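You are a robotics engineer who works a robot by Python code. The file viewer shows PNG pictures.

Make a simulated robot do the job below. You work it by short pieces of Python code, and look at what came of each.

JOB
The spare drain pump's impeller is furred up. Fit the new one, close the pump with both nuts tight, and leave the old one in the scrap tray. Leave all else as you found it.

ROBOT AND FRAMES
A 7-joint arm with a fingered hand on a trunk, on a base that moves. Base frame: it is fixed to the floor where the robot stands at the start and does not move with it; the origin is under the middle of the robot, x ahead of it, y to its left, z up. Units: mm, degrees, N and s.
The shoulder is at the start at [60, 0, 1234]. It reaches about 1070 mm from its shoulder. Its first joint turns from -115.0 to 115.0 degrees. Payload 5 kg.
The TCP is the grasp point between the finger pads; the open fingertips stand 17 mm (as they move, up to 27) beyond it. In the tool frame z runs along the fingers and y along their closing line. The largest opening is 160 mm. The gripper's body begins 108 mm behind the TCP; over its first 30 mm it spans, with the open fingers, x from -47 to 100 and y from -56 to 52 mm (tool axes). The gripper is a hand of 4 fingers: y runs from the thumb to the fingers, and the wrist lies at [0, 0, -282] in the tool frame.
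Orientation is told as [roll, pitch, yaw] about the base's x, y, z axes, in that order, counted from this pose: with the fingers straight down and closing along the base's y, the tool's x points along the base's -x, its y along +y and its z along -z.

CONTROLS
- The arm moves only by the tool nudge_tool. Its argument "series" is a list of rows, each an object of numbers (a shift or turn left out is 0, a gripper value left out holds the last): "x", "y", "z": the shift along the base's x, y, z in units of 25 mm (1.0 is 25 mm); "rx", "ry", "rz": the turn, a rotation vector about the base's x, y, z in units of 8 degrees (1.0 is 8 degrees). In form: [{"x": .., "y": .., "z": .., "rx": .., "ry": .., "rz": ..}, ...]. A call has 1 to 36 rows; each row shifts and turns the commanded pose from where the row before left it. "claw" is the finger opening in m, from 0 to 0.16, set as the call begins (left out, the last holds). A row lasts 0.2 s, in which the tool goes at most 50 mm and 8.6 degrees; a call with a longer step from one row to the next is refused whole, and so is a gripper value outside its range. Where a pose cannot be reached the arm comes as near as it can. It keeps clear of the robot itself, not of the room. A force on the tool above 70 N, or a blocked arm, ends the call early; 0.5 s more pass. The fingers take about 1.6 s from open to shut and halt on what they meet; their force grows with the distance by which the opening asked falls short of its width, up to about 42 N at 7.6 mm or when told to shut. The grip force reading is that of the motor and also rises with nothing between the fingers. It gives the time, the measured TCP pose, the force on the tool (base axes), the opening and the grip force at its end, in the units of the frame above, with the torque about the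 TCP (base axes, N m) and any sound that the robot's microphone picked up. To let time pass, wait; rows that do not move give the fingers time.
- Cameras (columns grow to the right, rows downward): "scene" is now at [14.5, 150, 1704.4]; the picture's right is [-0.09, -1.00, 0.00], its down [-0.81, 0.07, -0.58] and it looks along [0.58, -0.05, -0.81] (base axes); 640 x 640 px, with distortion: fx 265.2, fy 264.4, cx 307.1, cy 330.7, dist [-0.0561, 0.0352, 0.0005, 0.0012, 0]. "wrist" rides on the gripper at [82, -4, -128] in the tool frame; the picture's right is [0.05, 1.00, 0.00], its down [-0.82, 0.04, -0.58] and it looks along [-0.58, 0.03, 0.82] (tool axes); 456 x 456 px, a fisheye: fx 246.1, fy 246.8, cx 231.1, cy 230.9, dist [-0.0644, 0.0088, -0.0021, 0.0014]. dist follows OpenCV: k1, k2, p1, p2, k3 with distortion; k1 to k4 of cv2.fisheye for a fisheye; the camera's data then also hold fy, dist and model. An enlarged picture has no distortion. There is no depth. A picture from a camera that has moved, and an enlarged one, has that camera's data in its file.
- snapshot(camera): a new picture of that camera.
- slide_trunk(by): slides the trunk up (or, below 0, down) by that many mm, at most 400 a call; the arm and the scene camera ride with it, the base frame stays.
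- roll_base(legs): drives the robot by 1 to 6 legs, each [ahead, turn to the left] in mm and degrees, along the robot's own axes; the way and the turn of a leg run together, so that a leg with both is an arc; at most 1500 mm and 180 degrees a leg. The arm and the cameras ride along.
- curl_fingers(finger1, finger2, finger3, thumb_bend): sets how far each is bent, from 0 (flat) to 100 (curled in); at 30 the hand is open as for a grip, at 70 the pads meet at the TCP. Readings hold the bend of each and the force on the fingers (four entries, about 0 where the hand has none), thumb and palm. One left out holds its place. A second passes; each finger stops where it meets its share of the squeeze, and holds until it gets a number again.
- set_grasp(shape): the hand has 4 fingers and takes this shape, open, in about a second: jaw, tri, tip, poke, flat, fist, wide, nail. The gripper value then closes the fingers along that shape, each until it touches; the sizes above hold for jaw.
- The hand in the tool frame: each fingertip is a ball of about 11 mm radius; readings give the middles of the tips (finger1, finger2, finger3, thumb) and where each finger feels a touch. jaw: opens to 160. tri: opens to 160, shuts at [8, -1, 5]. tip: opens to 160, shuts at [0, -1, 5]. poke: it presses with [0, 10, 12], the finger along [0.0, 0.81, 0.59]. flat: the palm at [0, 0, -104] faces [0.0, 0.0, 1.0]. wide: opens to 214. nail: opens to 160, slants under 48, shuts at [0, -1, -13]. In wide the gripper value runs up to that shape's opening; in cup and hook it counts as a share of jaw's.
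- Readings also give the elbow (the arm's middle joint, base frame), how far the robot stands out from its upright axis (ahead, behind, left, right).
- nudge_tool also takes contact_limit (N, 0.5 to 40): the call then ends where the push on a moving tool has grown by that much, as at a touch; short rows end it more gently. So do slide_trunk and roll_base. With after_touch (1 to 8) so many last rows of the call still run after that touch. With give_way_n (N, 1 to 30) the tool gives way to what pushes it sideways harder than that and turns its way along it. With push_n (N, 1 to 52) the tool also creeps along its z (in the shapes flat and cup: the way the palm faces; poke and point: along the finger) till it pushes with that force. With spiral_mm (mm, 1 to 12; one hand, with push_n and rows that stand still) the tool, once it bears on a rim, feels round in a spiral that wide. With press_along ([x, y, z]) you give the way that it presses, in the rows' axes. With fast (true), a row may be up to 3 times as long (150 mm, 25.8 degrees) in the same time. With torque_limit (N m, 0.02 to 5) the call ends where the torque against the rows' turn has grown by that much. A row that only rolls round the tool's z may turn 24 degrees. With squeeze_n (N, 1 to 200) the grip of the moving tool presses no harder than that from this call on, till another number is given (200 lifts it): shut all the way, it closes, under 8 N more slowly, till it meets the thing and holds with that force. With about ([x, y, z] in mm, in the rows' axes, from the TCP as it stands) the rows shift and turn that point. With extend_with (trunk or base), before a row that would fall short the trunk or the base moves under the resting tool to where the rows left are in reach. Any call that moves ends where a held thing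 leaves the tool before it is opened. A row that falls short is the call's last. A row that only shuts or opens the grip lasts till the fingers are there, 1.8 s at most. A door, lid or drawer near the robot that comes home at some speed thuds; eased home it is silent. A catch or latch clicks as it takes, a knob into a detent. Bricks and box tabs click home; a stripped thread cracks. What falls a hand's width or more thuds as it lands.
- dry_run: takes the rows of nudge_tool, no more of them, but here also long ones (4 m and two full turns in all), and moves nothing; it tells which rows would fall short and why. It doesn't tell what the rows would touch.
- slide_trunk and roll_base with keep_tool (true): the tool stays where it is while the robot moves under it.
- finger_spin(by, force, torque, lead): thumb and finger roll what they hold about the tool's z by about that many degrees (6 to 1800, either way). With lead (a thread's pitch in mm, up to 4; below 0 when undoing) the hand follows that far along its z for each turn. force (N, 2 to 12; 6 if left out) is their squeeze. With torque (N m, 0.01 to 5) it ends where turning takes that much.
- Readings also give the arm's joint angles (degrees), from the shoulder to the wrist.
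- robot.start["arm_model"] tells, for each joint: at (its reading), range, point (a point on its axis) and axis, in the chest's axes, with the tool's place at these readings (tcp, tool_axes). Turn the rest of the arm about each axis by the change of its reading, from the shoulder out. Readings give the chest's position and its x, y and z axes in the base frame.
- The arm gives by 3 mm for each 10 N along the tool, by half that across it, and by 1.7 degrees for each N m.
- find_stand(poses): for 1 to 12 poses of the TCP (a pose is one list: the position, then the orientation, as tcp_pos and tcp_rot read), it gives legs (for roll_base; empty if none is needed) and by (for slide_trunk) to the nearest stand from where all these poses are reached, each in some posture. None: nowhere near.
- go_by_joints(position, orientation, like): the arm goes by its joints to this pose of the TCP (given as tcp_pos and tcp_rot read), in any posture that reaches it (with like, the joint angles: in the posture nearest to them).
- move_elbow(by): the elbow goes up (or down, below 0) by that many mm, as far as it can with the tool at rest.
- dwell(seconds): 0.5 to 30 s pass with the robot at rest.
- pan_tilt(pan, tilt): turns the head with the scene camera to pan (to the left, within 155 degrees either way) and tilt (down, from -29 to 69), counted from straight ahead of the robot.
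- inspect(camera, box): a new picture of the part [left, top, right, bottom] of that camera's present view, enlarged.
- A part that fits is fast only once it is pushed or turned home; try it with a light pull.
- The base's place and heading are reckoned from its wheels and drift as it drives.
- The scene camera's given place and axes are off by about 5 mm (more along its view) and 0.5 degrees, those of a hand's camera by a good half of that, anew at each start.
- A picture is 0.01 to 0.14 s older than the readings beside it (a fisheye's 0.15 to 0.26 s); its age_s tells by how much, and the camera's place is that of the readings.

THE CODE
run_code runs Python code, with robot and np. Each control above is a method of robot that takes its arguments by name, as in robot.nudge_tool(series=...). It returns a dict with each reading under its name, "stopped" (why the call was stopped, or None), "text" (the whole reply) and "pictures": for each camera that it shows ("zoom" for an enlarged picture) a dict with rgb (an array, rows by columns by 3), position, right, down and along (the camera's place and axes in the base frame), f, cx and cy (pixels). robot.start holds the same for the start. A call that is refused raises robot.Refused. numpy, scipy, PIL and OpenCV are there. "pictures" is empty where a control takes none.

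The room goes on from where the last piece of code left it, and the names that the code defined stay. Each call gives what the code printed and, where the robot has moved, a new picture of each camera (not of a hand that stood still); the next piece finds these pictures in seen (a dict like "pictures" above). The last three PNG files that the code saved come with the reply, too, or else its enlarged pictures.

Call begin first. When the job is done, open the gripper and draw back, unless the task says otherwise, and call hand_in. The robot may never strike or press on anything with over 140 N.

Request:
begin()

```text
The code runs in /workdir/runs/start0.
clock: 0.0
tcp_pos: [275.1, -420.1, 973.5]
tcp_rot: [0.0, 0.0, 0.0]
contact_force: [-0.1, -0.7, -0.1]
wrist_torque: [0.01, 0.03, -0.01]
grip_width: 160.3
gripper_force: 0.1
shape: jaw
bend: [30.0, 30.0, 30.0, 30.0]
finger forces: [0.0, 0.1, 0.0, 0.0, 0.0, 0.0]
fingertips: [[29.3, 89.9, 7.1], [-0.4, 89.9, 6.7], [-29.9, 89.5, 7.5], [0.9, -92.3, 4.9]]
joint angles: [4.2, 97.2, -97.4, 117.6, 49.7, 124.1, 105.6]
elbow: [440.7, -67.4, 1192.8]
trunk travel left (down, up): [-843.0, 147.0]
robot x, y, heading: [0.4, -0.1, -0.3]
stands out: [519.0, 302.0, 345.0, 528.0]
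chest position: [-0.4, 0.4, 1234.1]
chest axes: [[1.0, 0.0, 0.0], [0.0, 1.0, 0.0], [0.0, 0.0, 1.0]]
head pan, tilt: [-5.0, 54.4]
at 0 s; pictures: scene, wrist
```

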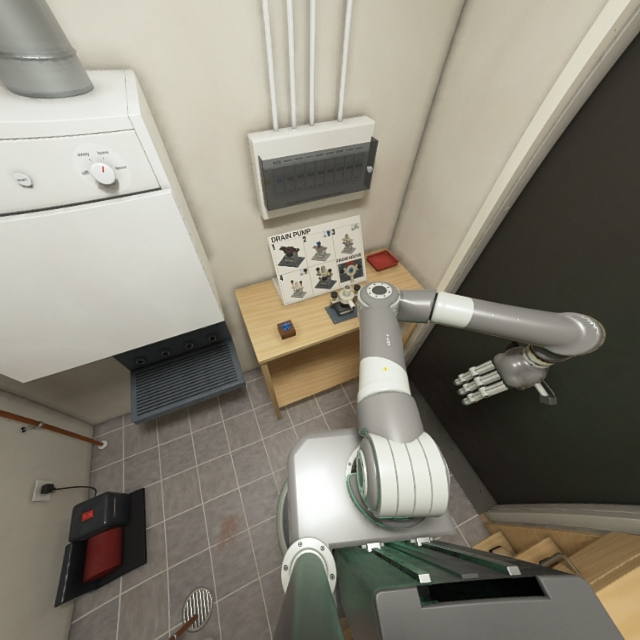

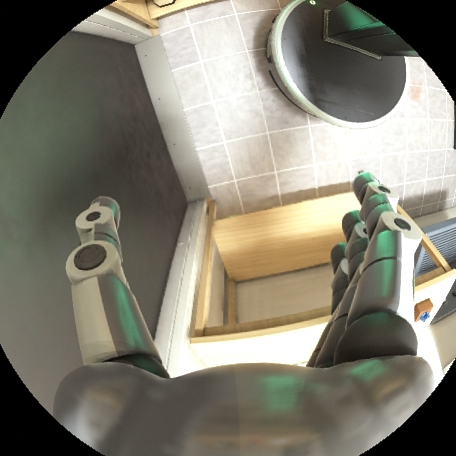

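```python
from PIL import Image
import cv2, time
def save(p,name):
    Image.fromarray(p['rgb']).save(name)
def zoom(cam,box,name):
    r=robot.inspect(camera=cam,box=box)
    p=r['pictures']['zoom']; save(p,name); return p
z1=zoom('scene',[260,205,380,325],'z1.png')
z2=zoom('scene',[230,220,430,420],'z2.png')
print({k:v for k,v in z1.items() if k!='rgb'}, z1['rgb'].shape)
print(robot.start.keys())
print(robot.start['arm_model'])
print({k:v for k,v in robot.start['pictures']['scene'].items() if k!='rgb'})
print({k:v for k,v in robot.start['pictures']['wrist'].items() if k!='rgb'})
```

```text
{'position': array([  14.5,  150. , 1704.4]), 'right': array([-0.0869, -0.9962,  0.    ]), 'down': array([-0.81  ,  0.0706, -0.5822]), 'along': array([ 0.58  , -0.0505, -0.813 ]), 'f': 1389.4, 'cx': 251.7, 'cy': 669.9, 'age_s': 0.044} (640, 640, 3)
dict_keys(['stopped', 'text', 'clock', 'tcp_pos', 'tcp_rot', 'contact_force', 'wrist_torque', 'grip_width', 'gripper_force', 'shape', 'bend', 'finger forces', 'fingertips', 'joint angles', 'elbow', 'trunk travel left (down, up)', 'robot x, y, heading', 'stands out', 'chest position', 'chest axes', 'head pan, tilt', 'pictures', 'arm_model'])
{'at': [4.19, 97.18, -97.37, 117.56, 49.71, 124.12, 105.62], 'range': [[-112.0, 112.0], [-18.0, 155.0], [-147.0, 147.0], [2.0, 147.0], [-164.0, 164.0], [-164.0, 164.0], [-172.0, 172.0]], 'point': [[60.0, 0.0, -100.0], [60.0, 0.0, 0.0], [174.8, -8.4, -14.5], [440.6, -67.2, -43.3], [410.3, -194.1, -23.9], [274.5, -419.8, 21.7], [274.5, -419.8, -48.3]], 'axis': [[0.0, 0.0, -1.0], [0.0731, 0.9973, 0.0], [0.9895, -0.0725, -0.125], [-0.133, -0.1188, -0.984], [-0.5079, -0.8443, 0.1706], [0.2336, -0.834, -0.4999], [0.0, -0.0003, -1.0]], 'slides': [False, False, False, False, False, False, False], 'tcp': [274.5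, -419.8, -260.0], 'tool_axes': [[-1.0, -0.0006, 0.0], [-0.0006, 1.0, -0.0003], [0.0, -0.0003, -1.0]]}
{'position': array([  14.5,  150. , 1704.4]), 'right': array([-0.0869, -0.9962,  0.    ]), 'down': array([-0.81  ,  0.0706, -0.5822]), 'along': array([ 0.58  , -0.0505, -0.813 ]), 'f': 265.2, 'cx': 307.1, 'cy': 330.7, 'fy': 264.4, 'dist': array([-0.0561,  0.0352,  0.0005,  0.0012,  0.    ]), 'model': 'radial', 'age_s': 0.044}
{'position': array([ 193.8, -423.4, 1101.5]), 'right': array([-5.290e-02,  9.986e-01, -6.000e-04]), 'down': array([0.8141, 0.0435, 0.5792]), 'along': array([ 0.5784,  0.0301, -0.8152]), 'f': 246.1, 'cx': 231.1, 'cy': 230.9, 'fy': 246.8, 'dist': array([-0.0644,  0.0088, -0.0021,  0.0014]), 'model': 'fisheye', 'age_s': 0.207}
at 0 s; pictures: z1.png, z2.png
```

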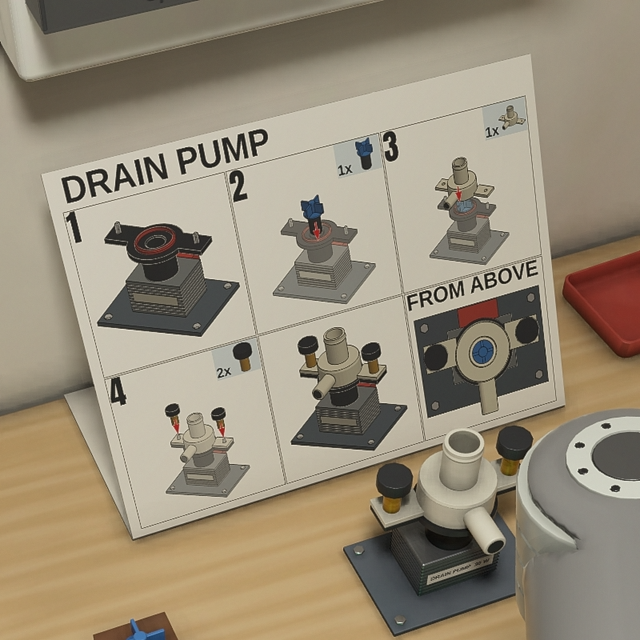

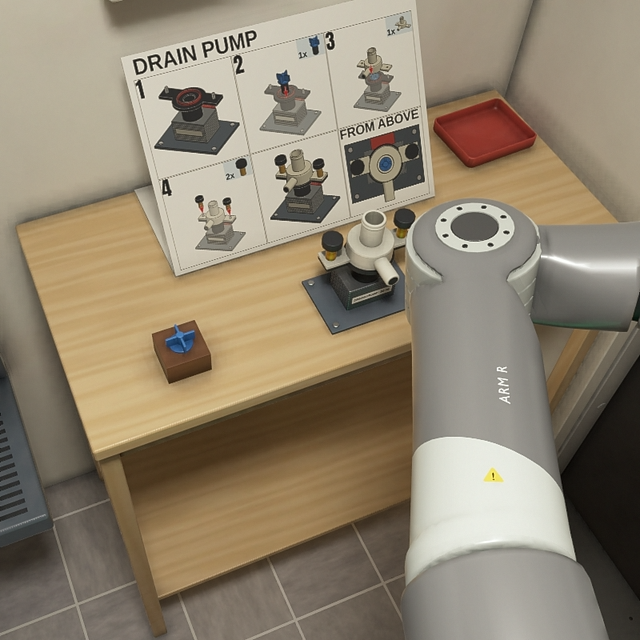

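```python
za=zoom('scene',[268,226,322,280],'z1.png')
zb=zoom('scene',[318,218,372,290],'z2.png')
zc=zoom('scene',[318,272,372,326],'z3.png')
```

```text
at 0 s; pictures: z1.png, z2.png, z3.png
```

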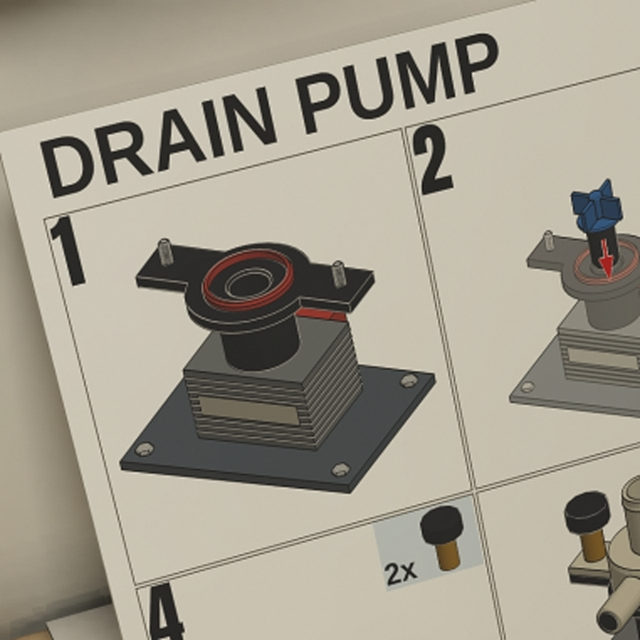

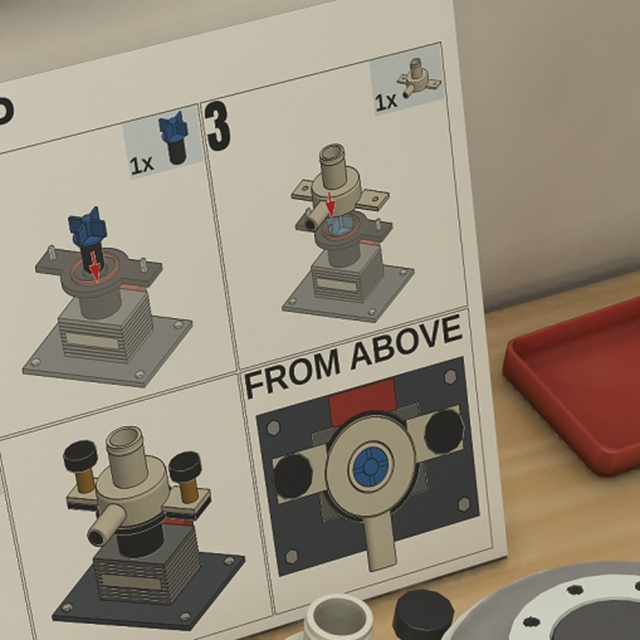

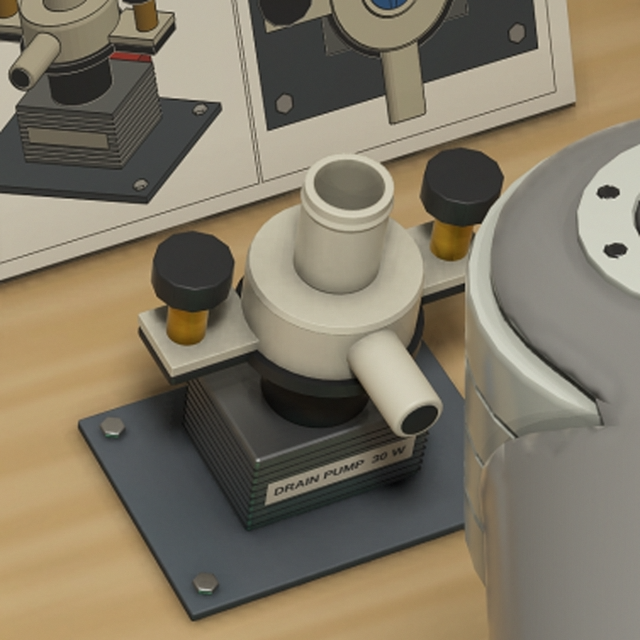

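```python
from scipy.spatial.transform import Rotation as Rot
np.set_printoptions(precision=2,suppress=True,linewidth=150)
def ray(p,u,v):
    f=p['f']; fy=p.get('fy',f)
    K=np.array([[f,0,p['cx']],[0,fy,p['cy']],[0,0,1.]])
    pt=np.array([[[u,v]]],float)
    m=p.get('model')
    if m=='fisheye':
        x,y=cv2.fisheye.undistortPoints(pt,K,np.array(p['dist'],float))[0,0]
    elif m=='radial':
        x,y=cv2.undistortPoints(pt,K,np.array(p['dist'],float))[0,0]
    else:
        x,y=(u-p['cx'])/f,(v-p['cy'])/fy
    d=x*np.array(p['right'])+y*np.array(p['down'])+np.array(p['along'])
    return np.array(p['position'],float), d/np.linalg.norm(d)
def onz(p,u,v,z):
    o,d=ray(p,u,v); return o+d*(z-o[2])/d[2]
def proj(p,X):
    X=np.atleast_2d(np.array(X,float))-np.array(p['position'])
    c=np.stack([X@np.array(p['right']),X@np.array(p['down']),X@np.array(p['along'])],1)
    f=p['f']; fy=p.get('fy',f)
    K=np.array([[f,0,p['cx']],[0,fy,p['cy']],[0,0,1.]])
    m=p.get('model')
    if m=='fisheye':
        uv=cv2.fisheye.projectPoints(c[None],np.zeros(3),np.zeros(3),K,np.array(p['dist'],float))[0][0]
    elif m=='radial':
        uv=cv2.projectPoints(c,np.zeros(3),np.zeros(3),K,np.array(p['dist'],float))[0][:,0]
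    else:
        uv=np.stack([f*c[:,0]/c[:,2]+p['cx'],fy*c[:,1]/c[:,2]+p['cy']],1)
    return uv if len(uv)>1 else uv[0]
def tri(obs):
    A=np.zeros((3,3));b=np.zeros(3);rs=[]
    for p,u,v in obs:
        o,d=ray(p,u,v);M=np.eye(3)-np.outer(d,d);A+=M;b+=M@o;rs.append((o,M))
    X=np.linalg.solve(A,b)
    return X,np.array([np.linalg.norm(M@(X-o)) for o,M in rs])
foot=onz(z2,160,635,0); print('foot',foot)
for z in (700,750,800,850,900):
    print(z,onz(z2,97,455,z),onz(z2,17,226,z),onz(z2,500,92,z),'pump',onz(z2,375,295,z),'imp',onz(z2,183,360,z),'tray',onz(z2,485,135,z))
S0=robot.start['pictures']['scene']; W0=robot.start['pictures']['wrist']
print(tri([(z2,180,338),(W0,425,316)]))
zw=zoom('wrist',[180,170,456,446],'z1.png')
```

```text
foot [549.52 280.34   0.  ]
700 [581.21 306.08 700.  ] [1027.5   446.54  700.  ] [1305.71 -449.07  700.  ] pump [ 828.18 -121.84  700.  ] imp [729.84 182.4  700.  ] tray [1185.58 -388.9   700.  ]
750 [553.   298.31 750.  ] [977.07 431.78 750.  ] [1241.43 -419.25  750.  ] pump [ 787.68 -108.31  750.  ] imp [694.23 180.79 750.  ] tray [1127.29 -362.08  750.  ]
800 [524.79 290.54 800.  ] [926.64 417.02 800.  ] [1177.15 -389.42  800.  ] pump [747.17 -94.77 800.  ] imp [658.62 179.17 800.  ] tray [1068.99 -335.25  800.  ]
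850 [496.58 282.77 850.  ] [876.22 402.26 850.  ] [1112.88 -359.6   850.  ] pump [706.66 -81.24 850.  ] imp [623.01 177.56 850.  ] tray [1010.69 -308.42  850.  ]
900 [468.37 275.   900.  ] [825.79 387.49 900.  ] [1048.6  -329.78  900.  ] pump [666.16 -67.71 900.  ] imp [587.4  175.95 900.  ] tray [ 952.39 -281.6   900.  ]
(array([660.72, 181.01, 842.19]), array([2.53, 2.53]))
at 0 s; pictures: z1.png
```

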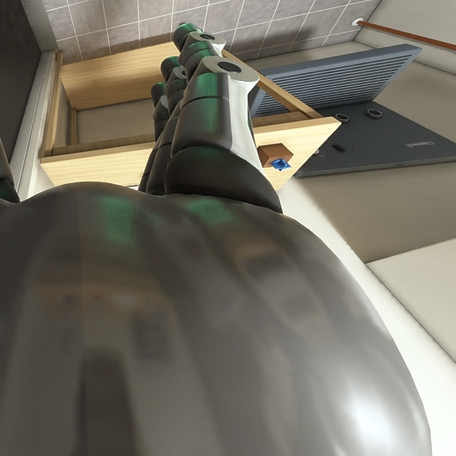

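```python
zt=797
for n,(u,v) in dict(cardBL=(177,275),cardBR=(436,196),cardBack=(135,189),trayFL=(468,167),trayFR=(537,140),trayBL=(434,122),trayBR=(499,99),plateFL=(332,334),plateBL=(303,285),tableFL=(93,452),tableFmid=(405,346),tableR=(620,225)).items():
    print(n,onz(z2,u,v,zt))
for z in (950,1000,1050): print(z,onz(z2,122,57,z),onz(z1,531,55,z))
yaw=17.3
poses=[[750,-95,930,0,0,yaw],[750,-95,1020,0,0,yaw],[660,180,840,0,0,yaw],[1060,-335,830,0,0,yaw]]
print(robot.find_stand(poses=poses)['text'])
poses=[[750,-95,930,0,0,yaw],[750,-95,1020,0,0,yaw],[660,180,840,0,0,yaw],[1040,-335,830,0,-30,-20]]
print(robot.find_stand(poses=poses)['text'])
poses=[[750,-95,930,0,0,yaw],[750,-95,1020,0,0,yaw],[660,180,840,0,0,yaw]]
print(robot.find_stand(poses=poses)['text'])
```

```text
cardBL [811.21 181.53 797.  ]
cardBR [ 938.21 -224.9   797.  ]
cardBack [994.41 240.13 797.  ]
trayFL [ 998.74 -290.23  797.  ]
trayFR [1052.83 -418.82  797.  ]
trayBL [1112.32 -260.12  797.  ]
trayBR [1162.43 -384.48  797.  ]
plateFL [686.52 -25.02 797.  ]
plateBL [776.78   3.38 797.  ]
tableFL [531.14 296.   797.  ]
tableFmid [ 657.86 -120.22  797.  ]
tableR [ 852.77 -487.66  797.  ]
950 [1115.13  241.79  950.  ] [1265.65 -233.09  950.  ]
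1000 [1042.18  235.71 1000.  ] [1182.72 -207.7  1000.  ]
1050 [ 969.24  229.62 1050.  ] [1099.8  -182.31 1050.  ]
legs: [[0.0, -38.7], [480.2, 0.0], [0.0, 38.7]]
by: 0.0
legs: [[0.0, -14.0], [309.2, 0.0], [0.0, 14.0]]
by: 0.0
legs: [[75.0, 0.0]]
by: 0.0
at 0 s; pictures: scene, wrist
```

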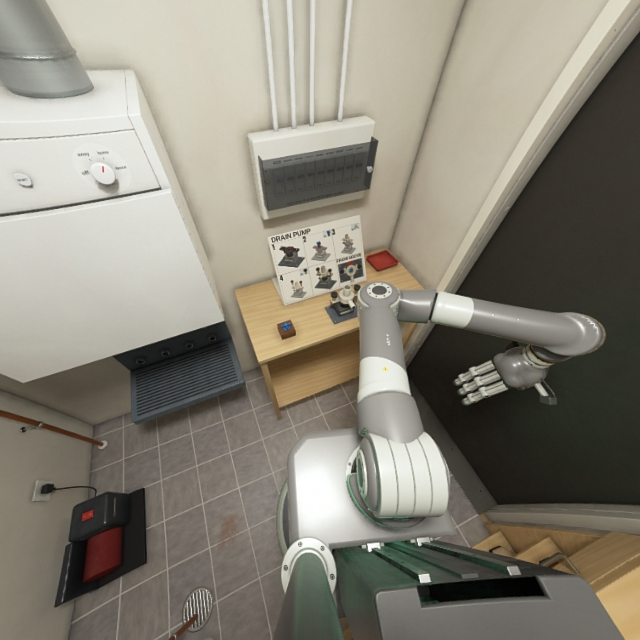

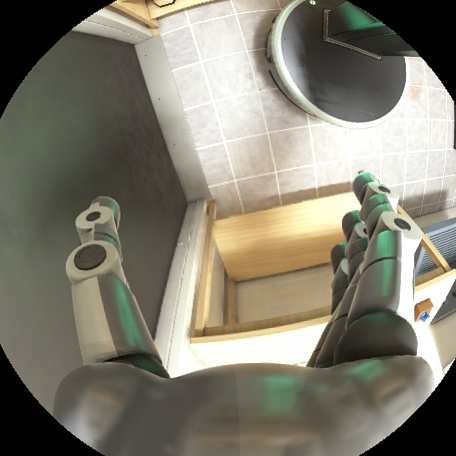

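```python
R0=np.diag([-1.,1,-1])
def Rof(rpy): return Rot.from_euler('xyz',rpy,degrees=True).as_matrix()@R0
def rpyof(R): return Rot.from_matrix(R@R0).as_euler('xyz',degrees=True)
last=robot.start
def brief(r):
    print('t',r['clock'],'pos',r['tcp_pos'],'rot',r['tcp_rot'],'F',r['contact_force'],'T',r['wrist_torque'],'w',r['grip_width'],'gf',r['gripper_force'],'stop',r['stopped'])
def do(r,show=True):
    global last
    last=r
    if show: brief(r)
    return r
def rows_to(pos,rpy=None,step=25,astep=6,frm=None):
    p0,r0=(last['tcp_pos'],last['tcp_rot']) if frm is None else frm
    d=np.array(pos,float)-np.array(p0)
    rv=np.zeros(3) if rpy is None else np.degrees(Rot.from_matrix(Rof(rpy)@Rof(r0).T).as_rotvec())
    n=int(max(1,np.ceil(np.linalg.norm(d)/step),np.ceil(np.linalg.norm(rv)/astep)))
    row=dict(x=d[0]/25/n,y=d[1]/25/n,z=d[2]/25/n,rx=rv[0]/8/n,ry=rv[1]/8/n,rz=rv[2]/8/n)
    return [{k:float(v) for k,v in row.items()} for _ in range(n)]
def go(pos,rpy=None,step=25,astep=6,show=True,**kw):
    rows=rows_to(pos,rpy,step,astep)
    while rows:
        r=do(robot.nudge_tool(series=rows[:36],**kw),show)
        rows=rows[36:]
        if r['stopped']: break
    return r
AM=robot.start['arm_model']
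def fk(q):
    R=np.eye(3);t=np.zeros(3);pts=[]
    for i in range(7):
        a=np.array(AM['axis'][i]);a=a/np.linalg.norm(a);p=np.array(AM['point'][i])
        pts.append(R@p+t)
        Ri=Rot.from_rotvec(a*np.radians(q[i]-AM['at'][i])).as_matrix()
        t=R@(p-Ri@p)+t;R=R@Ri
    return R@np.array(AM['tcp'])+t, R@np.array(AM['tool_axes']).T, np.array(pts)
rows=rows_to([430,-200,1080],[0,0,17])
print(robot.dry_run(series=rows)['text'])
r=go([430,-200,1080],[0,0,17]); print(r['text'])
```

```text
every row is in reach
fingertips at the last pose, as now bent (base frame): [[374.0, -123.0, 1074.0], [403.0, -114.0, 1074.0], [432.0, -105.0, 1074.0], [456.0, -288.0, 1077.0]]
t 2.9 pos [428.1, -200.0, 1080.3] rot [0.0, 0.2, 16.9] F [-1.5, -0.2, -0.4] T [0.01, 0.01, 0.01] w 160.3 gf 0.0 stop None
clock: 2.9
tcp_pos: [428.1, -200.0, 1080.3]
tcp_rot: [0.0, 0.2, 16.9]
contact_force: [-1.5, -0.2, -0.4]
wrist_torque: [0.01, 0.01, 0.01]
grip_width: 160.3
gripper_force: 0.0
shape: jaw
bend: [30.0, 30.0, 30.0, 30.0]
finger forces: [0.1, 0.0, 0.1, 0.1, 0.0, 0.0]
fingertips: [[30.2, 90.6, 5.6], [0.0, 90.3, 5.6], [-30.2, 89.7, 5.6], [0.9, -92.3, 4.9]]
joint angles: [-33.4, 89.0, -107.4, 123.9, 31.6, 130.7, 113.7]
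elbow: [405.7, 179.7, 1263.1]
joints allow a turn about the tool's z of: [80.0, -360.0]
trunk travel left (down, up): [-843.0, 147.0]
robot x, y, heading: [0.4, -0.1, -0.3]
stands out: [500.0, 302.0, 345.0, 345.0]
chest position: [-0.1, 0.0, 1243.3]
chest axes: [[1.0, 0.0, -0.0001], [0.0, 1.0, 0.0001], [0.0001, -0.0001, 1.0]]
head pan, tilt: [-5.0, 54.4]
at 3 s; pictures: scene, wrist
```

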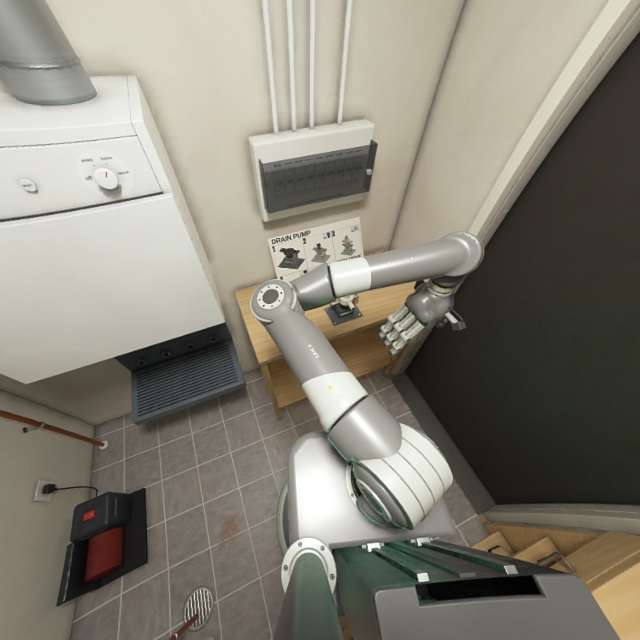

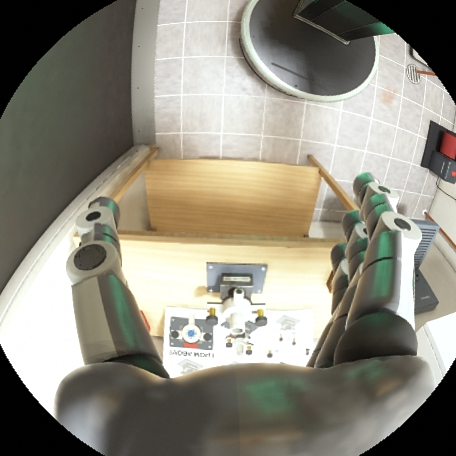

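```python
from scipy.optimize import least_squares
S1=seen['scene'];W1=seen['wrist']
zw1=zoom('wrist',[190,250,290,350],'z1.png')
RNG=np.array(AM['range'])
def chest(r=None):
    r=r or last
    return np.array(r['chest position']),np.array(r['chest axes']).T
def ik(pos,rpy,q0,cp=None,cR=None,w=0.02):
    if cp is None: cp,cR=chest()
    Rt=cR.T@Rof(rpy);pt=cR.T@(np.array(pos)-cp)
    q0=np.clip(np.array(q0,float),RNG[:,0]+1,RNG[:,1]-1)
    def res(q):
        p,R,_=fk(q)
        return np.r_[p-pt,300*Rot.from_matrix(R@Rt.T).as_rotvec(),w*(q-q0)]
    s=least_squares(res,q0,bounds=(RNG[:,0],RNG[:,1]))
    p,R,pts=fk(s.x)
    return s.x,np.linalg.norm(s.fun[:6]),cR@pts[3]+cp
p,R,pts=fk(last['joint angles']);cp,cR=chest();print(cR@p+cp,rpyof(cR@R))
rng=np.random.default_rng(0)
for tgt in ([430,-200,1080],[520,-30,930]):
  for yw in (17,):
    for i in range(14):
        q0=[rng.uniform(20,100),rng.uniform(50,100),rng.uniform(40,110),110,rng.uniform(-160,160),rng.choice([-120,120]),rng.uniform(-160,160)]
        q,e,el=ik(tgt,[0,0,yw],q0)
        if e<1: print(tgt,yw,q.round(0),el.round(0))
```

```text
[ 428.31 -199.63 1081.  ] [ 0.08  0.16 16.84]
[430, -200, 1080] 17 [  21.   12.   -8.  124. -164.  -52.   56.] [ 167.  -47. 1614.]
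[430, -200, 1080] 17 [-38.  71. -98. 124.  37. 104. 133.] [ 372.  191. 1375.]
[430, -200, 1080] 17 [  93.   76.  101.  124.  143. -111.  141.] [  76. -376. 1343.]
[430, -200, 1080] 17 [  96.   58.   92.  124.  -88.   89. -108.] [  67. -330. 1449.]
[430, -200, 1080] 17 [-35.  32. -76. 124.  22.  64. 172.] [ 258.   92. 1565.]
[430, -200, 1080] 17 [  87.   26.   68.  124.  -47.   59. -123.] [ 105. -179. 1586.]
[430, -200, 1080] 17 [  94.   71.   98.  124.  143. -104.  136.] [  72. -366. 1375.]
[430, -200, 1080] 17 [  95.   69.   98.  124. -101.  102. -109.] [  70. -362. 1384.]
[430, -200, 1080] 17 [  21.   12.   -8.  124. -164.  -52.   56.] [ 167.  -47. 1614.]
[430, -200, 1080] 17 [  96.   59.   92.  124.  -88.   89. -108.] [  67. -332. 1446.]
[520, -30, 930] 17 [ 61.  73.  75. 119. 122. -82. 151.] [ 274. -309. 1345.]
[520, -30, 930] 17 [  64.   88.   84.  119.  120. -101.  160.] [ 266. -330. 1252.]
[520, -30, 930] 17 [  64.   88.   84.  119.  120. -101.  160.] [ 266. -330. 1256.]
[520, -30, 930] 17 [  61.  120.  104.  119.  134. -155. -172.] [ 256. -280. 1057.]
[520, -30, 930] 17 [  63.   82.   81.  119. -115.   93.  -80.] [ 269. -325. 1291.]
[520, -30, 930] 17 [  -2.   34.   -7.  119. -164.  -32.   71.] [ 308.    4. 1543.]
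[520, -30, 930] 17 [  64.   88.   84.  119. -123.  101.  -83.] [ 266. -330. 1252.]
[520, -30, 930] 17 [  -2.   34.   -7.  119. -164.  -32.   71.] [ 308.    4. 1543.]
[520, -30, 930] 17 [-56.  84. -82. 119. -62. -96.  39.] [ 309.  297. 1279.]
[520, -30, 930] 17 [ -23.   38.  -31.  119. -133.  -38.   48.] [ 312.   86. 1527.]
[520, -30, 930] 17 [-51.  66. -70. 119.  57.  73. 172.] [ 313.  258. 1387.]
[520, -30, 930] 17 [  64.   90.   85.  119. -124.  103.  -84.] [ 265. -330. 1243.]
[520, -30, 930] 17 [-51.  66. -70. 119.  57.  73. 172.] [ 313.  258. 1387.]
at 3 s; pictures: z1.png
```

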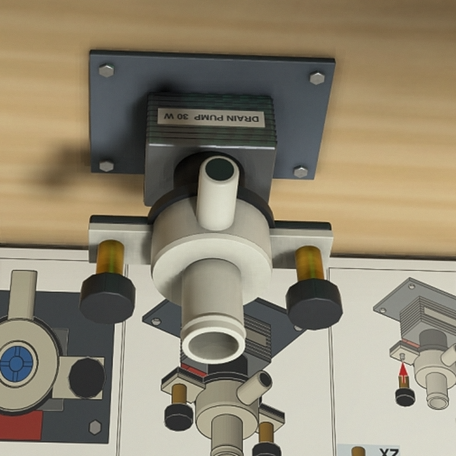

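```python
try:
    r=do(robot.go_by_joints(position=[400,-180,1080],orientation=[0,0,17],like=[95,69,98,124,-101,102,-109]))
    print(r['text'])
except robot.Refused as e: print('refused',e)
```

```text
t 12.9 pos [399.1, -179.7, 1080.0] rot [-0.2, 0.0, 17.1] F [0.5, 0.2, -0.4] T [-0.03, -0.02, -0.01] w 160.3 gf 0.0 stop None
clock: 12.9
tcp_pos: [399.1, -179.7, 1080.0]
tcp_rot: [-0.2, 0.0, 17.1]
contact_force: [0.5, 0.2, -0.4]
wrist_torque: [-0.03, -0.02, -0.01]
grip_width: 160.3
gripper_force: 0.0
shape: jaw
bend: [30.0, 30.0, 30.0, 30.0]
finger forces: [0.0, 0.0, 0.0, 0.1, 0.0, 0.1]
fingertips: [[30.2, 90.6, 5.6], [0.0, 90.3, 5.6], [-30.2, 89.7, 5.6], [0.9, -92.3, 4.9]]
joint angles: [98.4, 65.9, 99.0, 129.8, -95.8, 97.5, -105.3]
elbow: [48.4, -355.3, 1406.3]
trunk travel left (down, up): [-852.0, 138.0]
robot x, y, heading: [0.4, -0.1, -0.3]
stands out: [454.0, 302.0, 345.0, 440.0]
chest position: [-0.2, 0.3, 1243.2]
chest axes: [[1.0, 0.0, 0.0], [0.0, 1.0, -0.0001], [0.0, 0.0001, 1.0]]
head pan, tilt: [-5.0, 54.4]
at 13 s; pictures: scene, wrist
```

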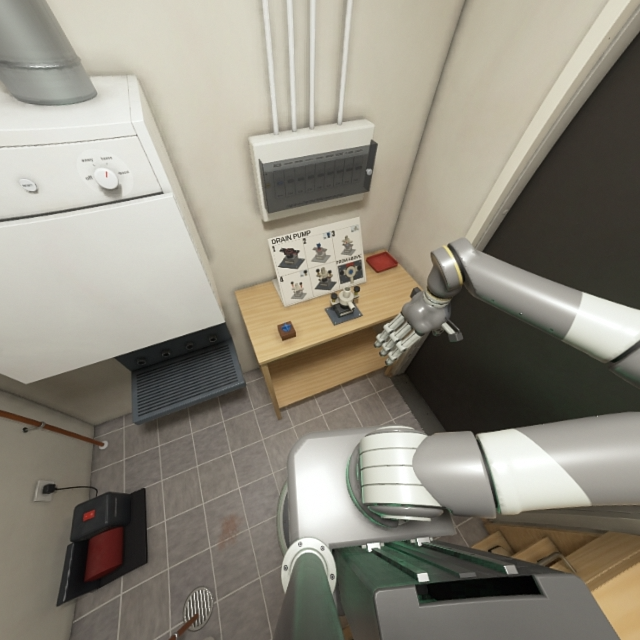

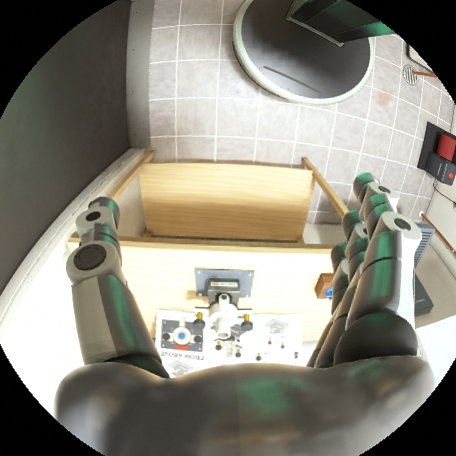

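```python
S2=seen['scene'];W2=seen['wrist']
zs2=zoom('scene',[318,274,372,328],'z1.png')
zs3=zoom('scene',[240,105,440,305],'z2.png')
print('inlet top',tri([(zc,346,184),(zw1,214,344)]))
print('nutL',tri([(zc,193,262),(zw1,315,311)]))
print('nutR',tri([(zc,462,175),(zw1,108,305)]))
print('boltFL',tri([(zc,205,582),(zw1,318,79)]))
print('boltBL',tri([(zc,113,425),(zw1,300,173)]))
print('plateFL',tri([(zc,192,613),(zw1,336,60)]))
print('plateBL',tri([(zc,79,421),(zw1,315,179)]))
print('outlet',tri([(zc,420,420),(zw1,220,168)]))
```

```text
inlet top (array([743.47, -71.93, 953.79]), array([2.55, 2.55]))
nutL (array([735.02, -21.18, 930.32]), array([2.02, 2.02]))
nutR (array([ 765.12, -118.8 ,  931.37]), array([3.39, 3.39]))
boltFL (array([684.58, -27.95, 819.01]), array([0.75, 0.75]))
boltBL (array([761.86,  -4.86, 817.12]), array([1.23, 1.23]))
plateFL (array([673.28, -21.98, 814.4 ]), array([1.79, 1.79]))
plateBL (array([766.46,   7.28, 814.88]), array([1.5, 1.5]))
outlet (array([678.32, -91.93, 907.14]), array([1.85, 1.85]))
at 13 s; pictures: z1.png, z2.png
```

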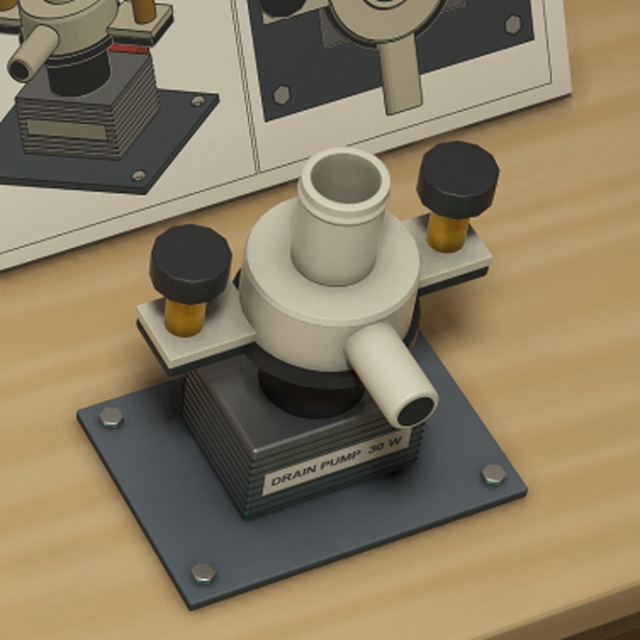

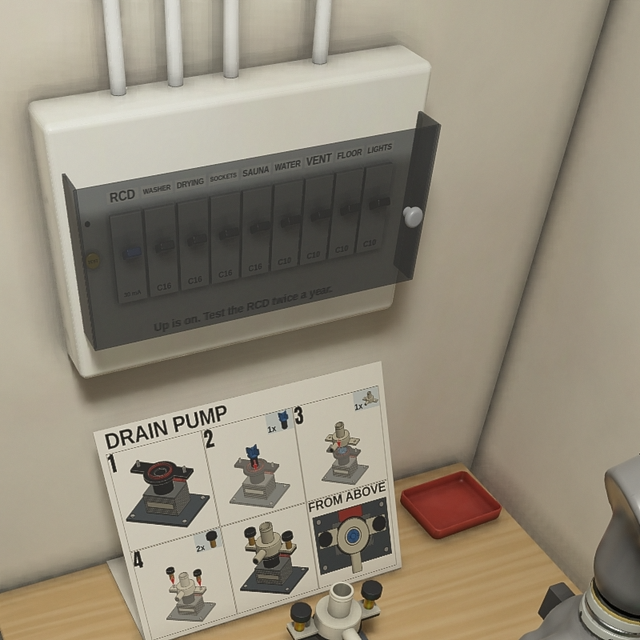

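```python
zt=810
ang=np.radians(17.3);N=np.array([np.cos(ang),np.sin(ang),0]);T=np.array([np.sin(ang),-np.cos(ang),0])
def nt(X): return np.array([X@N,X@T,X[2]])
def onn(p,u,v,n):
    o,d=ray(p,u,v); return o+d*(n-o@N)/(d@N)
for n,(u,v) in dict(tabBR=(463,465),trayFL=(436,532),trayFR=(501,511),trayBL=(401,495),trayBR=(466,474),cardBR=(401,568)).items(): print(n,nt(onz(zs3,u,v,zt+(15 if 'tray' in n else 0))),onz(zs3,u,v,zt+(15 if 'tray' in n else 0)))
print('FL',nt(onz(z2,93,452,zt)),'BL',nt(onz(z2,17,226,zt)),'R',nt(onz(z2,620,225,zt)))
print('floor wall',nt(onz(S2,403,375,0)),nt(onz(S2,480,515,0)),nt(onz(S2,245,372,0)),nt(onz(S2,96,428,0)))
for wall in (1000,1020,1040):
    print(wall,'box top back',nt(onn(zs3,30,100,wall)),nt(onn(zs3,402,45,wall)),'front bottom',nt(onn(zs3,82,375,wall-80)),nt(onn(zs3,393,305,wall-80)),'cover',nt(onn(zs3,440,125,wall-120)),nt(onn(zs3,414,280,wall-120)),'corner',nt(onn(zs3,540,235,wall)))
for bx,by,h in ((230,-60,17),(250,-120,10),(270,-150,0)):
    cR=Rot.from_euler('z',h,degrees=True).as_matrix();cp=np.array([bx,by,1243.])
    print('base',nt(cp))
    for tgt,rpy in (([743,-72,925],[0,0,17]),([743,-72,925],[0,0,-73]),([650,180,850],[0,0,17]),([1055,-325,835],[0,-20,-20]),([1055,-325,835],[0,-30,-20]),([1055,-325,835],[0,-40,-20])):
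        q,e,el=ik(tgt,rpy,[50,88,84,90,-110,101,-83],cp,cR);print(tgt,rpy,q.round(0),round(e,1),nt(el).round(0))
```

```text
tabBR [998.33 707.08 810.  ] [1163.43 -378.21  810.  ]
trayFL [854.63 562.67 825.  ] [ 983.29 -283.07  825.  ]
trayFR [858.07 686.35 825.  ] [1023.35 -400.13  825.  ]
trayBL [954.27 556.14 825.  ] [1076.48 -247.21  825.  ]
trayBR [960.17 684.74 825.  ] [1120.35 -368.23  825.  ]
cardBR [817.39 481.18 810.  ] [ 923.5  -216.34  810.  ]
FL [ 587.44 -124.87  810.  ] BL [ 998.23 -122.77  810.  ] R [660.42 706.9  810.  ]
floor wall [573.3  811.41   0.  ] [-286.72  721.1     0.  ] [1024.3 -225.     0. ] [  995.9  -1218.99     0.  ]
1000 box top back [1000.     52.87 1416.88] [1000.    460.44 1417.65] front bottom [ 920.     47.46 1177.82] [ 920.    451.88 1178.14] cover [ 880.    443.09 1384.03] [ 880.    447.56 1227.96] corner [1000.    725.94 1181.82]
1020 box top back [1020.     56.95 1410.59] [1020.    473.17 1411.38] front bottom [ 940.     51.79 1165.4 ] [ 940.    465.6  1165.73] cover [ 900.    457.26 1376.03] [ 900.    461.84 1216.15] corner [1020.    744.32 1170.54]
1040 box top back [1040.     61.02 1404.3 ] [1040.    485.91 1405.1 ] front bottom [ 960.     56.12 1152.98] [ 960.    479.32 1153.31] cover [ 920.    471.43 1368.02] [ 920.    476.12 1204.35] corner [1040.    762.69 1159.26]
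base [ 201.75  125.68 1243.  ]
[743, -72, 925] [0, 0, 17] [  81.   84.   82.  120. -118.   96.  -80.] 0.0 [ 361.  501. 1276.]
[743, -72, 925] [0, 0, -73] [  82.  100.   90.  120. -138.  117.   -1.] 0.0 [ 354.  498. 1177.]
[650, 180, 850] [0, 0, 17] [  49.   97.   77.  123. -134.  100.  -45.] 0.0 [ 542.  390. 1186.]
[1055, -325, 835] [0, -20, -20] [  64.   99.   82.   52. -122.   72.  -80.] 0.0 [ 464.  452. 1179.]
[1055, -325, 835] [0, -30, -20] [  71.  102.   83.   66. -135.   64.  -66.] 0.0 [ 417.  472. 1159.]
[1055, -325, 835] [0, -40, -20] [  77.  108.   85.   75. -152.   60.  -56.] 0.0 [ 380.  476. 1122.]
base [ 203.01  188.92 1243.  ]
[743, -72, 925] [0, 0, 17] [  67.   86.   83.  124. -121.   98.  -70.] 0.0 [ 404.  558. 1265.]
[743, -72, 925] [0, 0, -73] [  68.  103.   91.  124. -141.  121.    6.] 0.0 [ 396.  552. 1160.]
[650, 180, 850] [0, 0, 17] [  31.   99.   79.  120. -135.  103.  -39.] 0.0 [ 584.  404. 1175.]
[1055, -325, 835] [0, -20, -20] [  60.   99.   81.   67. -129.   75.  -68.] 0.0 [ 448.  532. 1180.]
[1055, -325, 835] [0, -30, -20] [  66.  102.   82.   78. -144.   70.  -57.] 0.0 [ 411.  545. 1155.]
[1055, -325, 835] [0, -40, -20] [  71.  108.   83.   86. -161.   68.  -49.] 0.0 [ 378.  545. 1116.]
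base [ 213.18  223.51 1243.  ]
[743, -72, 925] [0, 0, 17] [  53.   87.   83.  126. -123.  100.  -64.] 0.0 [ 438.  592. 1256.]
[743, -72, 925] [0, 0, -73] [  54.  104.   91.  126. -144.  124.   12.] 0.0 [ 430.  583. 1148.]
[650, 180, 850] [0, 0, 17] [  15.  100.   80.  117. -136.  104.  -36.] 0.0 [ 613.  410. 1167.]
[1055, -325, 835] [0, -20, -20] [  51.   99.   81.   75. -134.   78.  -62.] 0.0 [ 447.  582. 1177.]
[1055, -325, 835] [0, -30, -20] [  56.  103.   82.   85. -149.   75.  -52.] 0.0 [ 413.  591. 1150.]
[1055, -325, 835] [0, -40, -20] [  60.  107.   80.   92. -164.   71.  -42.] 0.0 [ 387.  593. 1125.]
at 13 s; pictures: none, as the robot has not moved
```

```python
r=do(robot.roll_base(legs=[[0,-14],[225,0],[0,24]]))
print(r['text'])
r=do(robot.pan_tilt(pan=-25,tilt=54))
```

```text
t 16.8 pos [645.1, -161.8, 1078.5] rot [-0.2, 0.0, 26.9] F [0.1, 0.2, 0.2] T [-0.01, 0.03, -0.01] w 160.3 gf 0.0 stop None
clock: 16.8
tcp_pos: [645.1, -161.8, 1078.5]
tcp_rot: [-0.2, 0.0, 26.9]
contact_force: [0.1, 0.2, 0.2]
wrist_torque: [-0.01, 0.03, -0.01]
grip_width: 160.3
gripper_force: 0.0
shape: jaw
bend: [30.0, 30.0, 30.0, 30.0]
finger forces: [0.1, 0.0, 0.0, 0.0, 0.0, 0.1]
fingertips: [[30.2, 90.6, 5.6], [0.0, 90.3, 5.6], [-30.2, 89.7, 5.6], [0.9, -92.3, 4.9]]
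joint angles: [98.1, 66.7, 98.9, 129.9, -96.6, 98.2, -105.1]
elbow: [331.3, -393.7, 1400.6]
trunk travel left (down, up): [-853.0, 137.0]
robot x, y, heading: [222.4, -54.6, 9.9]
stands out: [454.0, 302.0, 345.0, 442.0]
chest position: [221.2, -54.0, 1243.9]
chest axes: [[0.9848, 0.1738, 0.0], [-0.1738, 0.9848, 0.0001], [0.0, -0.0001, 1.0]]
head pan, tilt: [-5.0, 54.4]
t 18.1 pos [645.0, -162.1, 1078.5] rot [-0.1, 0.0, 26.9] F [-0.3, 1.1, -0.2] T [-0.03, 0.01, -0.03] w 160.3 gf 0.0 stop None
at 18 s; pictures: scene, wrist
```

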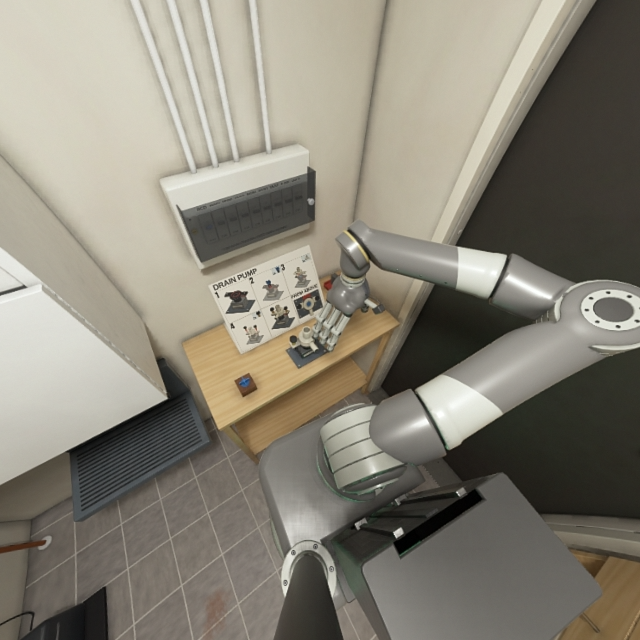

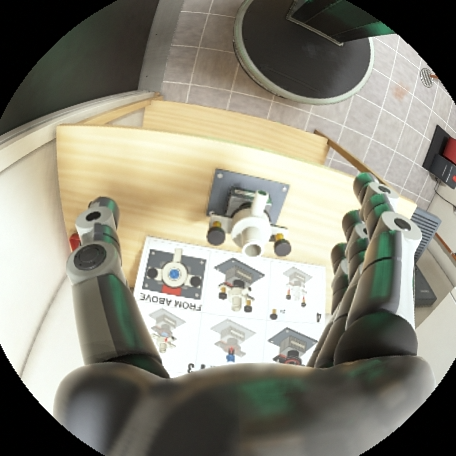

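```python
def wzoom(X,half,name=None,cam='wrist'):
    base=robot.snapshot(camera=cam)['pictures'][cam]
    u,v=proj(base,X);W=base['rgb'].shape[0]
    u=min(max(u,half),W-half);v=min(max(v,half),W-half)
    r=robot.inspect(camera=cam,box=[int(u-half),int(v-half),int(u-half)+2*half,int(v-half)+2*half])
    p=r['pictures']['zoom'];p['tcp']=np.array(last['tcp_pos']);p['rot']=np.array(last['tcp_rot'])
    if name: save(p,name)
    return p
def mont(ps,name,cols=2):
    ims=[p['rgb'] if isinstance(p,dict) else p for p in ps]
    h=max(i.shape[0] for i in ims);w=max(i.shape[1] for i in ims)
    rows=(len(ims)+cols-1)//cols
    M=np.zeros((rows*h,cols*w,3),np.uint8)
    for k,i in enumerate(ims): M[(k//cols)*h:(k//cols)*h+i.shape[0],(k%cols)*w:(k%cols)*w+i.shape[1]]=i
    Image.fromarray(M).save(name)
def hold(n=2,**kw): return do(robot.nudge_tool(series=[{}]*n,**kw),False)
PC=np.array([745,-72,925.])
views=[]
for pos,yw in (([720,-80,1010],17),([730,-50,1010],-40),([752,-47,1010],-85)):
    go(pos,[0,0,yw],astep=8);hold(3);print(last['joint angles'],last['elbow'])
    views.append(wzoom(PC,90))
for i,v in enumerate(views): save(v,f'z{i+1}.png')
print({k:v for k,v in views[0].items() if k!='rgb'})
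```

```text
t 19.7 pos [719.5, -78.5, 1012.0] rot [-0.4, 0.1, 17.4] F [-0.7, 0.7, -0.4] T [-0.01, 0.0, -0.03] w 160.3 gf 0.0 stop None
[77.2, 70.6, 88.2, 122.2, -102.4, 93.7, -82.3] [457.8, -367.2, 1360.2]
t 22.5 pos [729.7, -50.2, 1008.6] rot [-0.3, 0.0, -40.5] F [0.7, -0.4, 0.7] T [-0.01, -0.02, 0.01] w 160.3 gf 0.2 stop None
[72.5, 75.9, 90.0, 120.7, -108.5, 99.9, -23.2] [487.9, -360.2, 1333.6]
t 24.8 pos [752.0, -45.8, 1010.8] rot [0.2, 0.2, -85.1] F [0.4, -0.5, 1.0] T [-0.01, 0.01, -0.01] w 160.3 gf 0.1 stop None
[70.1, 79.3, 91.5, 116.9, -112.6, 104.4, 18.7] [502.0, -352.4, 1308.9]
{'position': array([ 643.8, -107. , 1138.1]), 'right': array([-0.35,  0.94, -0.  ]), 'down': array([0.77, 0.28, 0.58]), 'along': array([ 0.54,  0.2 , -0.82]), 'f': 518.8, 'cx': 236.8, 'cy': 330.8, 'age_s': 0.214, 'tcp': array([ 720. ,  -78.4, 1011.7]), 'rot': array([ 0. ,  0. , 17.3])}
at 26 s; pictures: scene, wrist, z1.png, z2.png, z3.png
```

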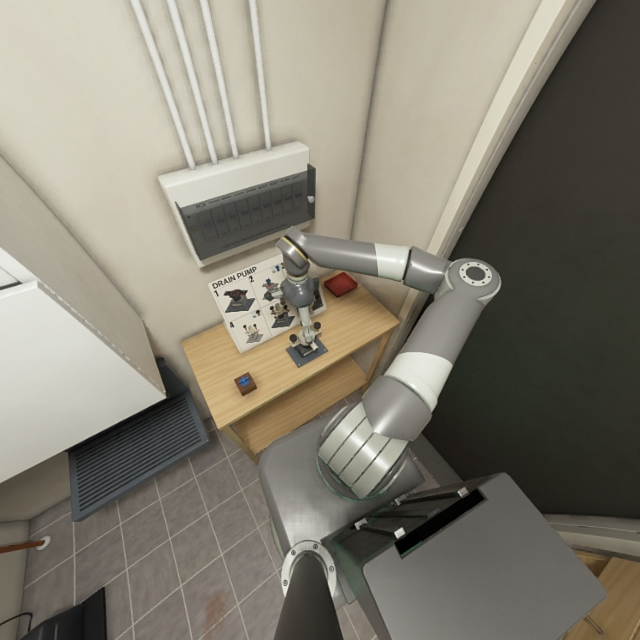

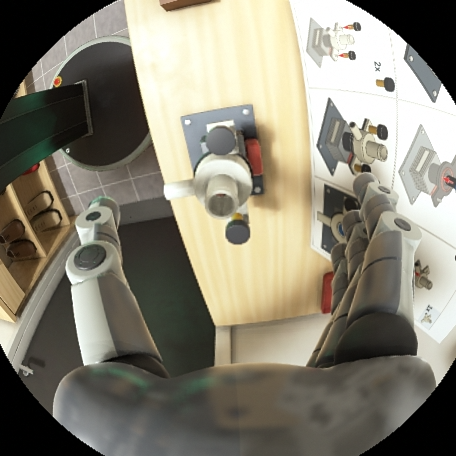

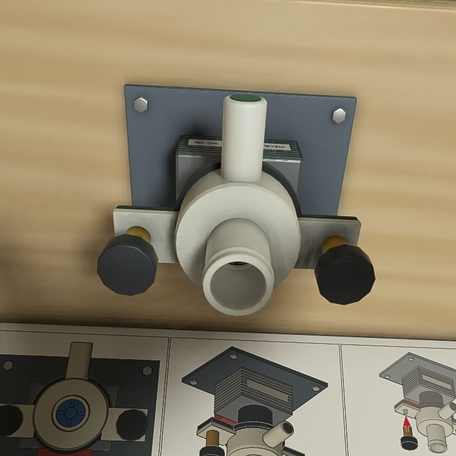

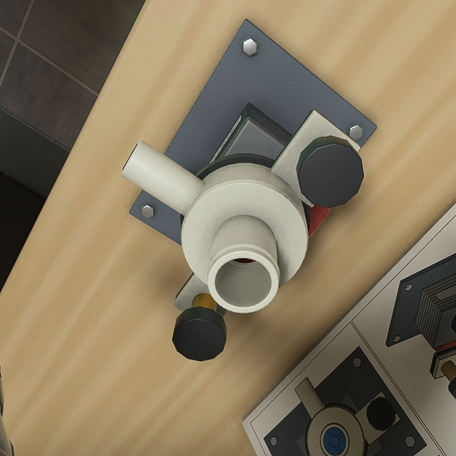

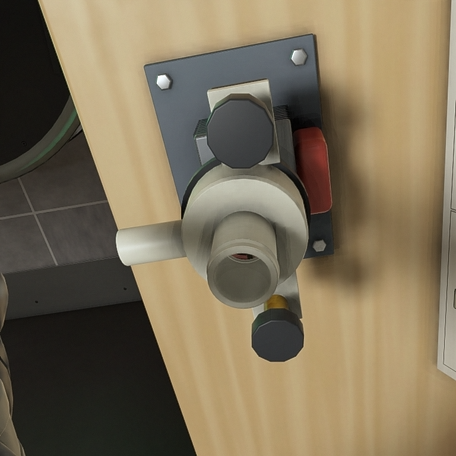

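```python
go([760,-66,1010],[0,0,-160],astep=8);hold(3);print(last['joint angles'],last['elbow'])
views.append(wzoom(PC,90))
go([740,-72,1010],[0,0,-30],astep=8)
go([745,-95,1010],[0,0,80],astep=8);hold(3);print(last['joint angles'],last['elbow'])
views.append(wzoom(PC,90))
go([690,-88,1000],[0,0,17],astep=8);hold(3)
views.append(wzoom(PC,90))
for i,v in enumerate(views[3:]): save(v,f'z{i+1}.png')
for v in views:
    R=Rof(v['rot']);print(R.T@(v['position']-v['tcp']),np.round(R.T@v['along'],4)*100,np.round(R.T@v['right'],4)*100)
```

```text
t 28.0 pos [760.3, -66.7, 1010.8] rot [-0.1, -0.1, -160.2] F [0.6, 0.3, 0.0] T [0.03, -0.02, -0.03] w 160.3 gf 0.0 stop None
[71.1, 86.3, 95.5, 115.0, -122.1, 114.5, 86.2] [500.2, -361.8, 1264.4]
t 32.5 pos [740.0, -71.5, 1009.4] rot [0.1, -0.2, -29.6] F [-0.6, 0.2, 0.0] T [-0.01, 0.01, 0.01] w 160.3 gf 0.1 stop None
t 35.8 pos [745.2, -95.3, 1009.8] rot [-0.1, -0.2, 79.9] F [0.9, 0.5, -0.2] T [-0.02, 0.01, 0.0] w 160.3 gf 0.0 stop None
[76.1, 67.5, 84.5, 117.6, -98.4, 89.5, -148.0] [459.0, -358.9, 1380.0]
t 38.5 pos [689.8, -88.8, 1000.6] rot [0.1, 0.1, 16.9] F [-0.8, -0.4, 0.1] T [0.0, 0.0, -0.02] w 160.3 gf 0.0 stop None
[  81.26   -4.65 -126.4 ] [-57.76   2.97  81.59] [ 5.14 99.87  0.  ]
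[  81.37   -3.76 -128.79] [-57.61   3.    81.68] [ 5.22 99.87  0.  ]
[  81.19   -3.98 -126.22] [-57.66   3.25  81.64] [ 5.26 99.87 -0.27]
[  82.01   -3.56 -126.24] [-57.65   2.92  81.66] [ 5.27 99.86  0.15]
[  81.28   -3.65 -128.74] [-57.8    3.06  81.55] [ 5.1  99.88 -0.13]
[  80.1    -4.31 -127.48] [-57.61   2.93  81.69] [ 5.1  99.86  0.01]
at 39 s; pictures: scene, wrist, z1.png, z2.png, z3.png
```

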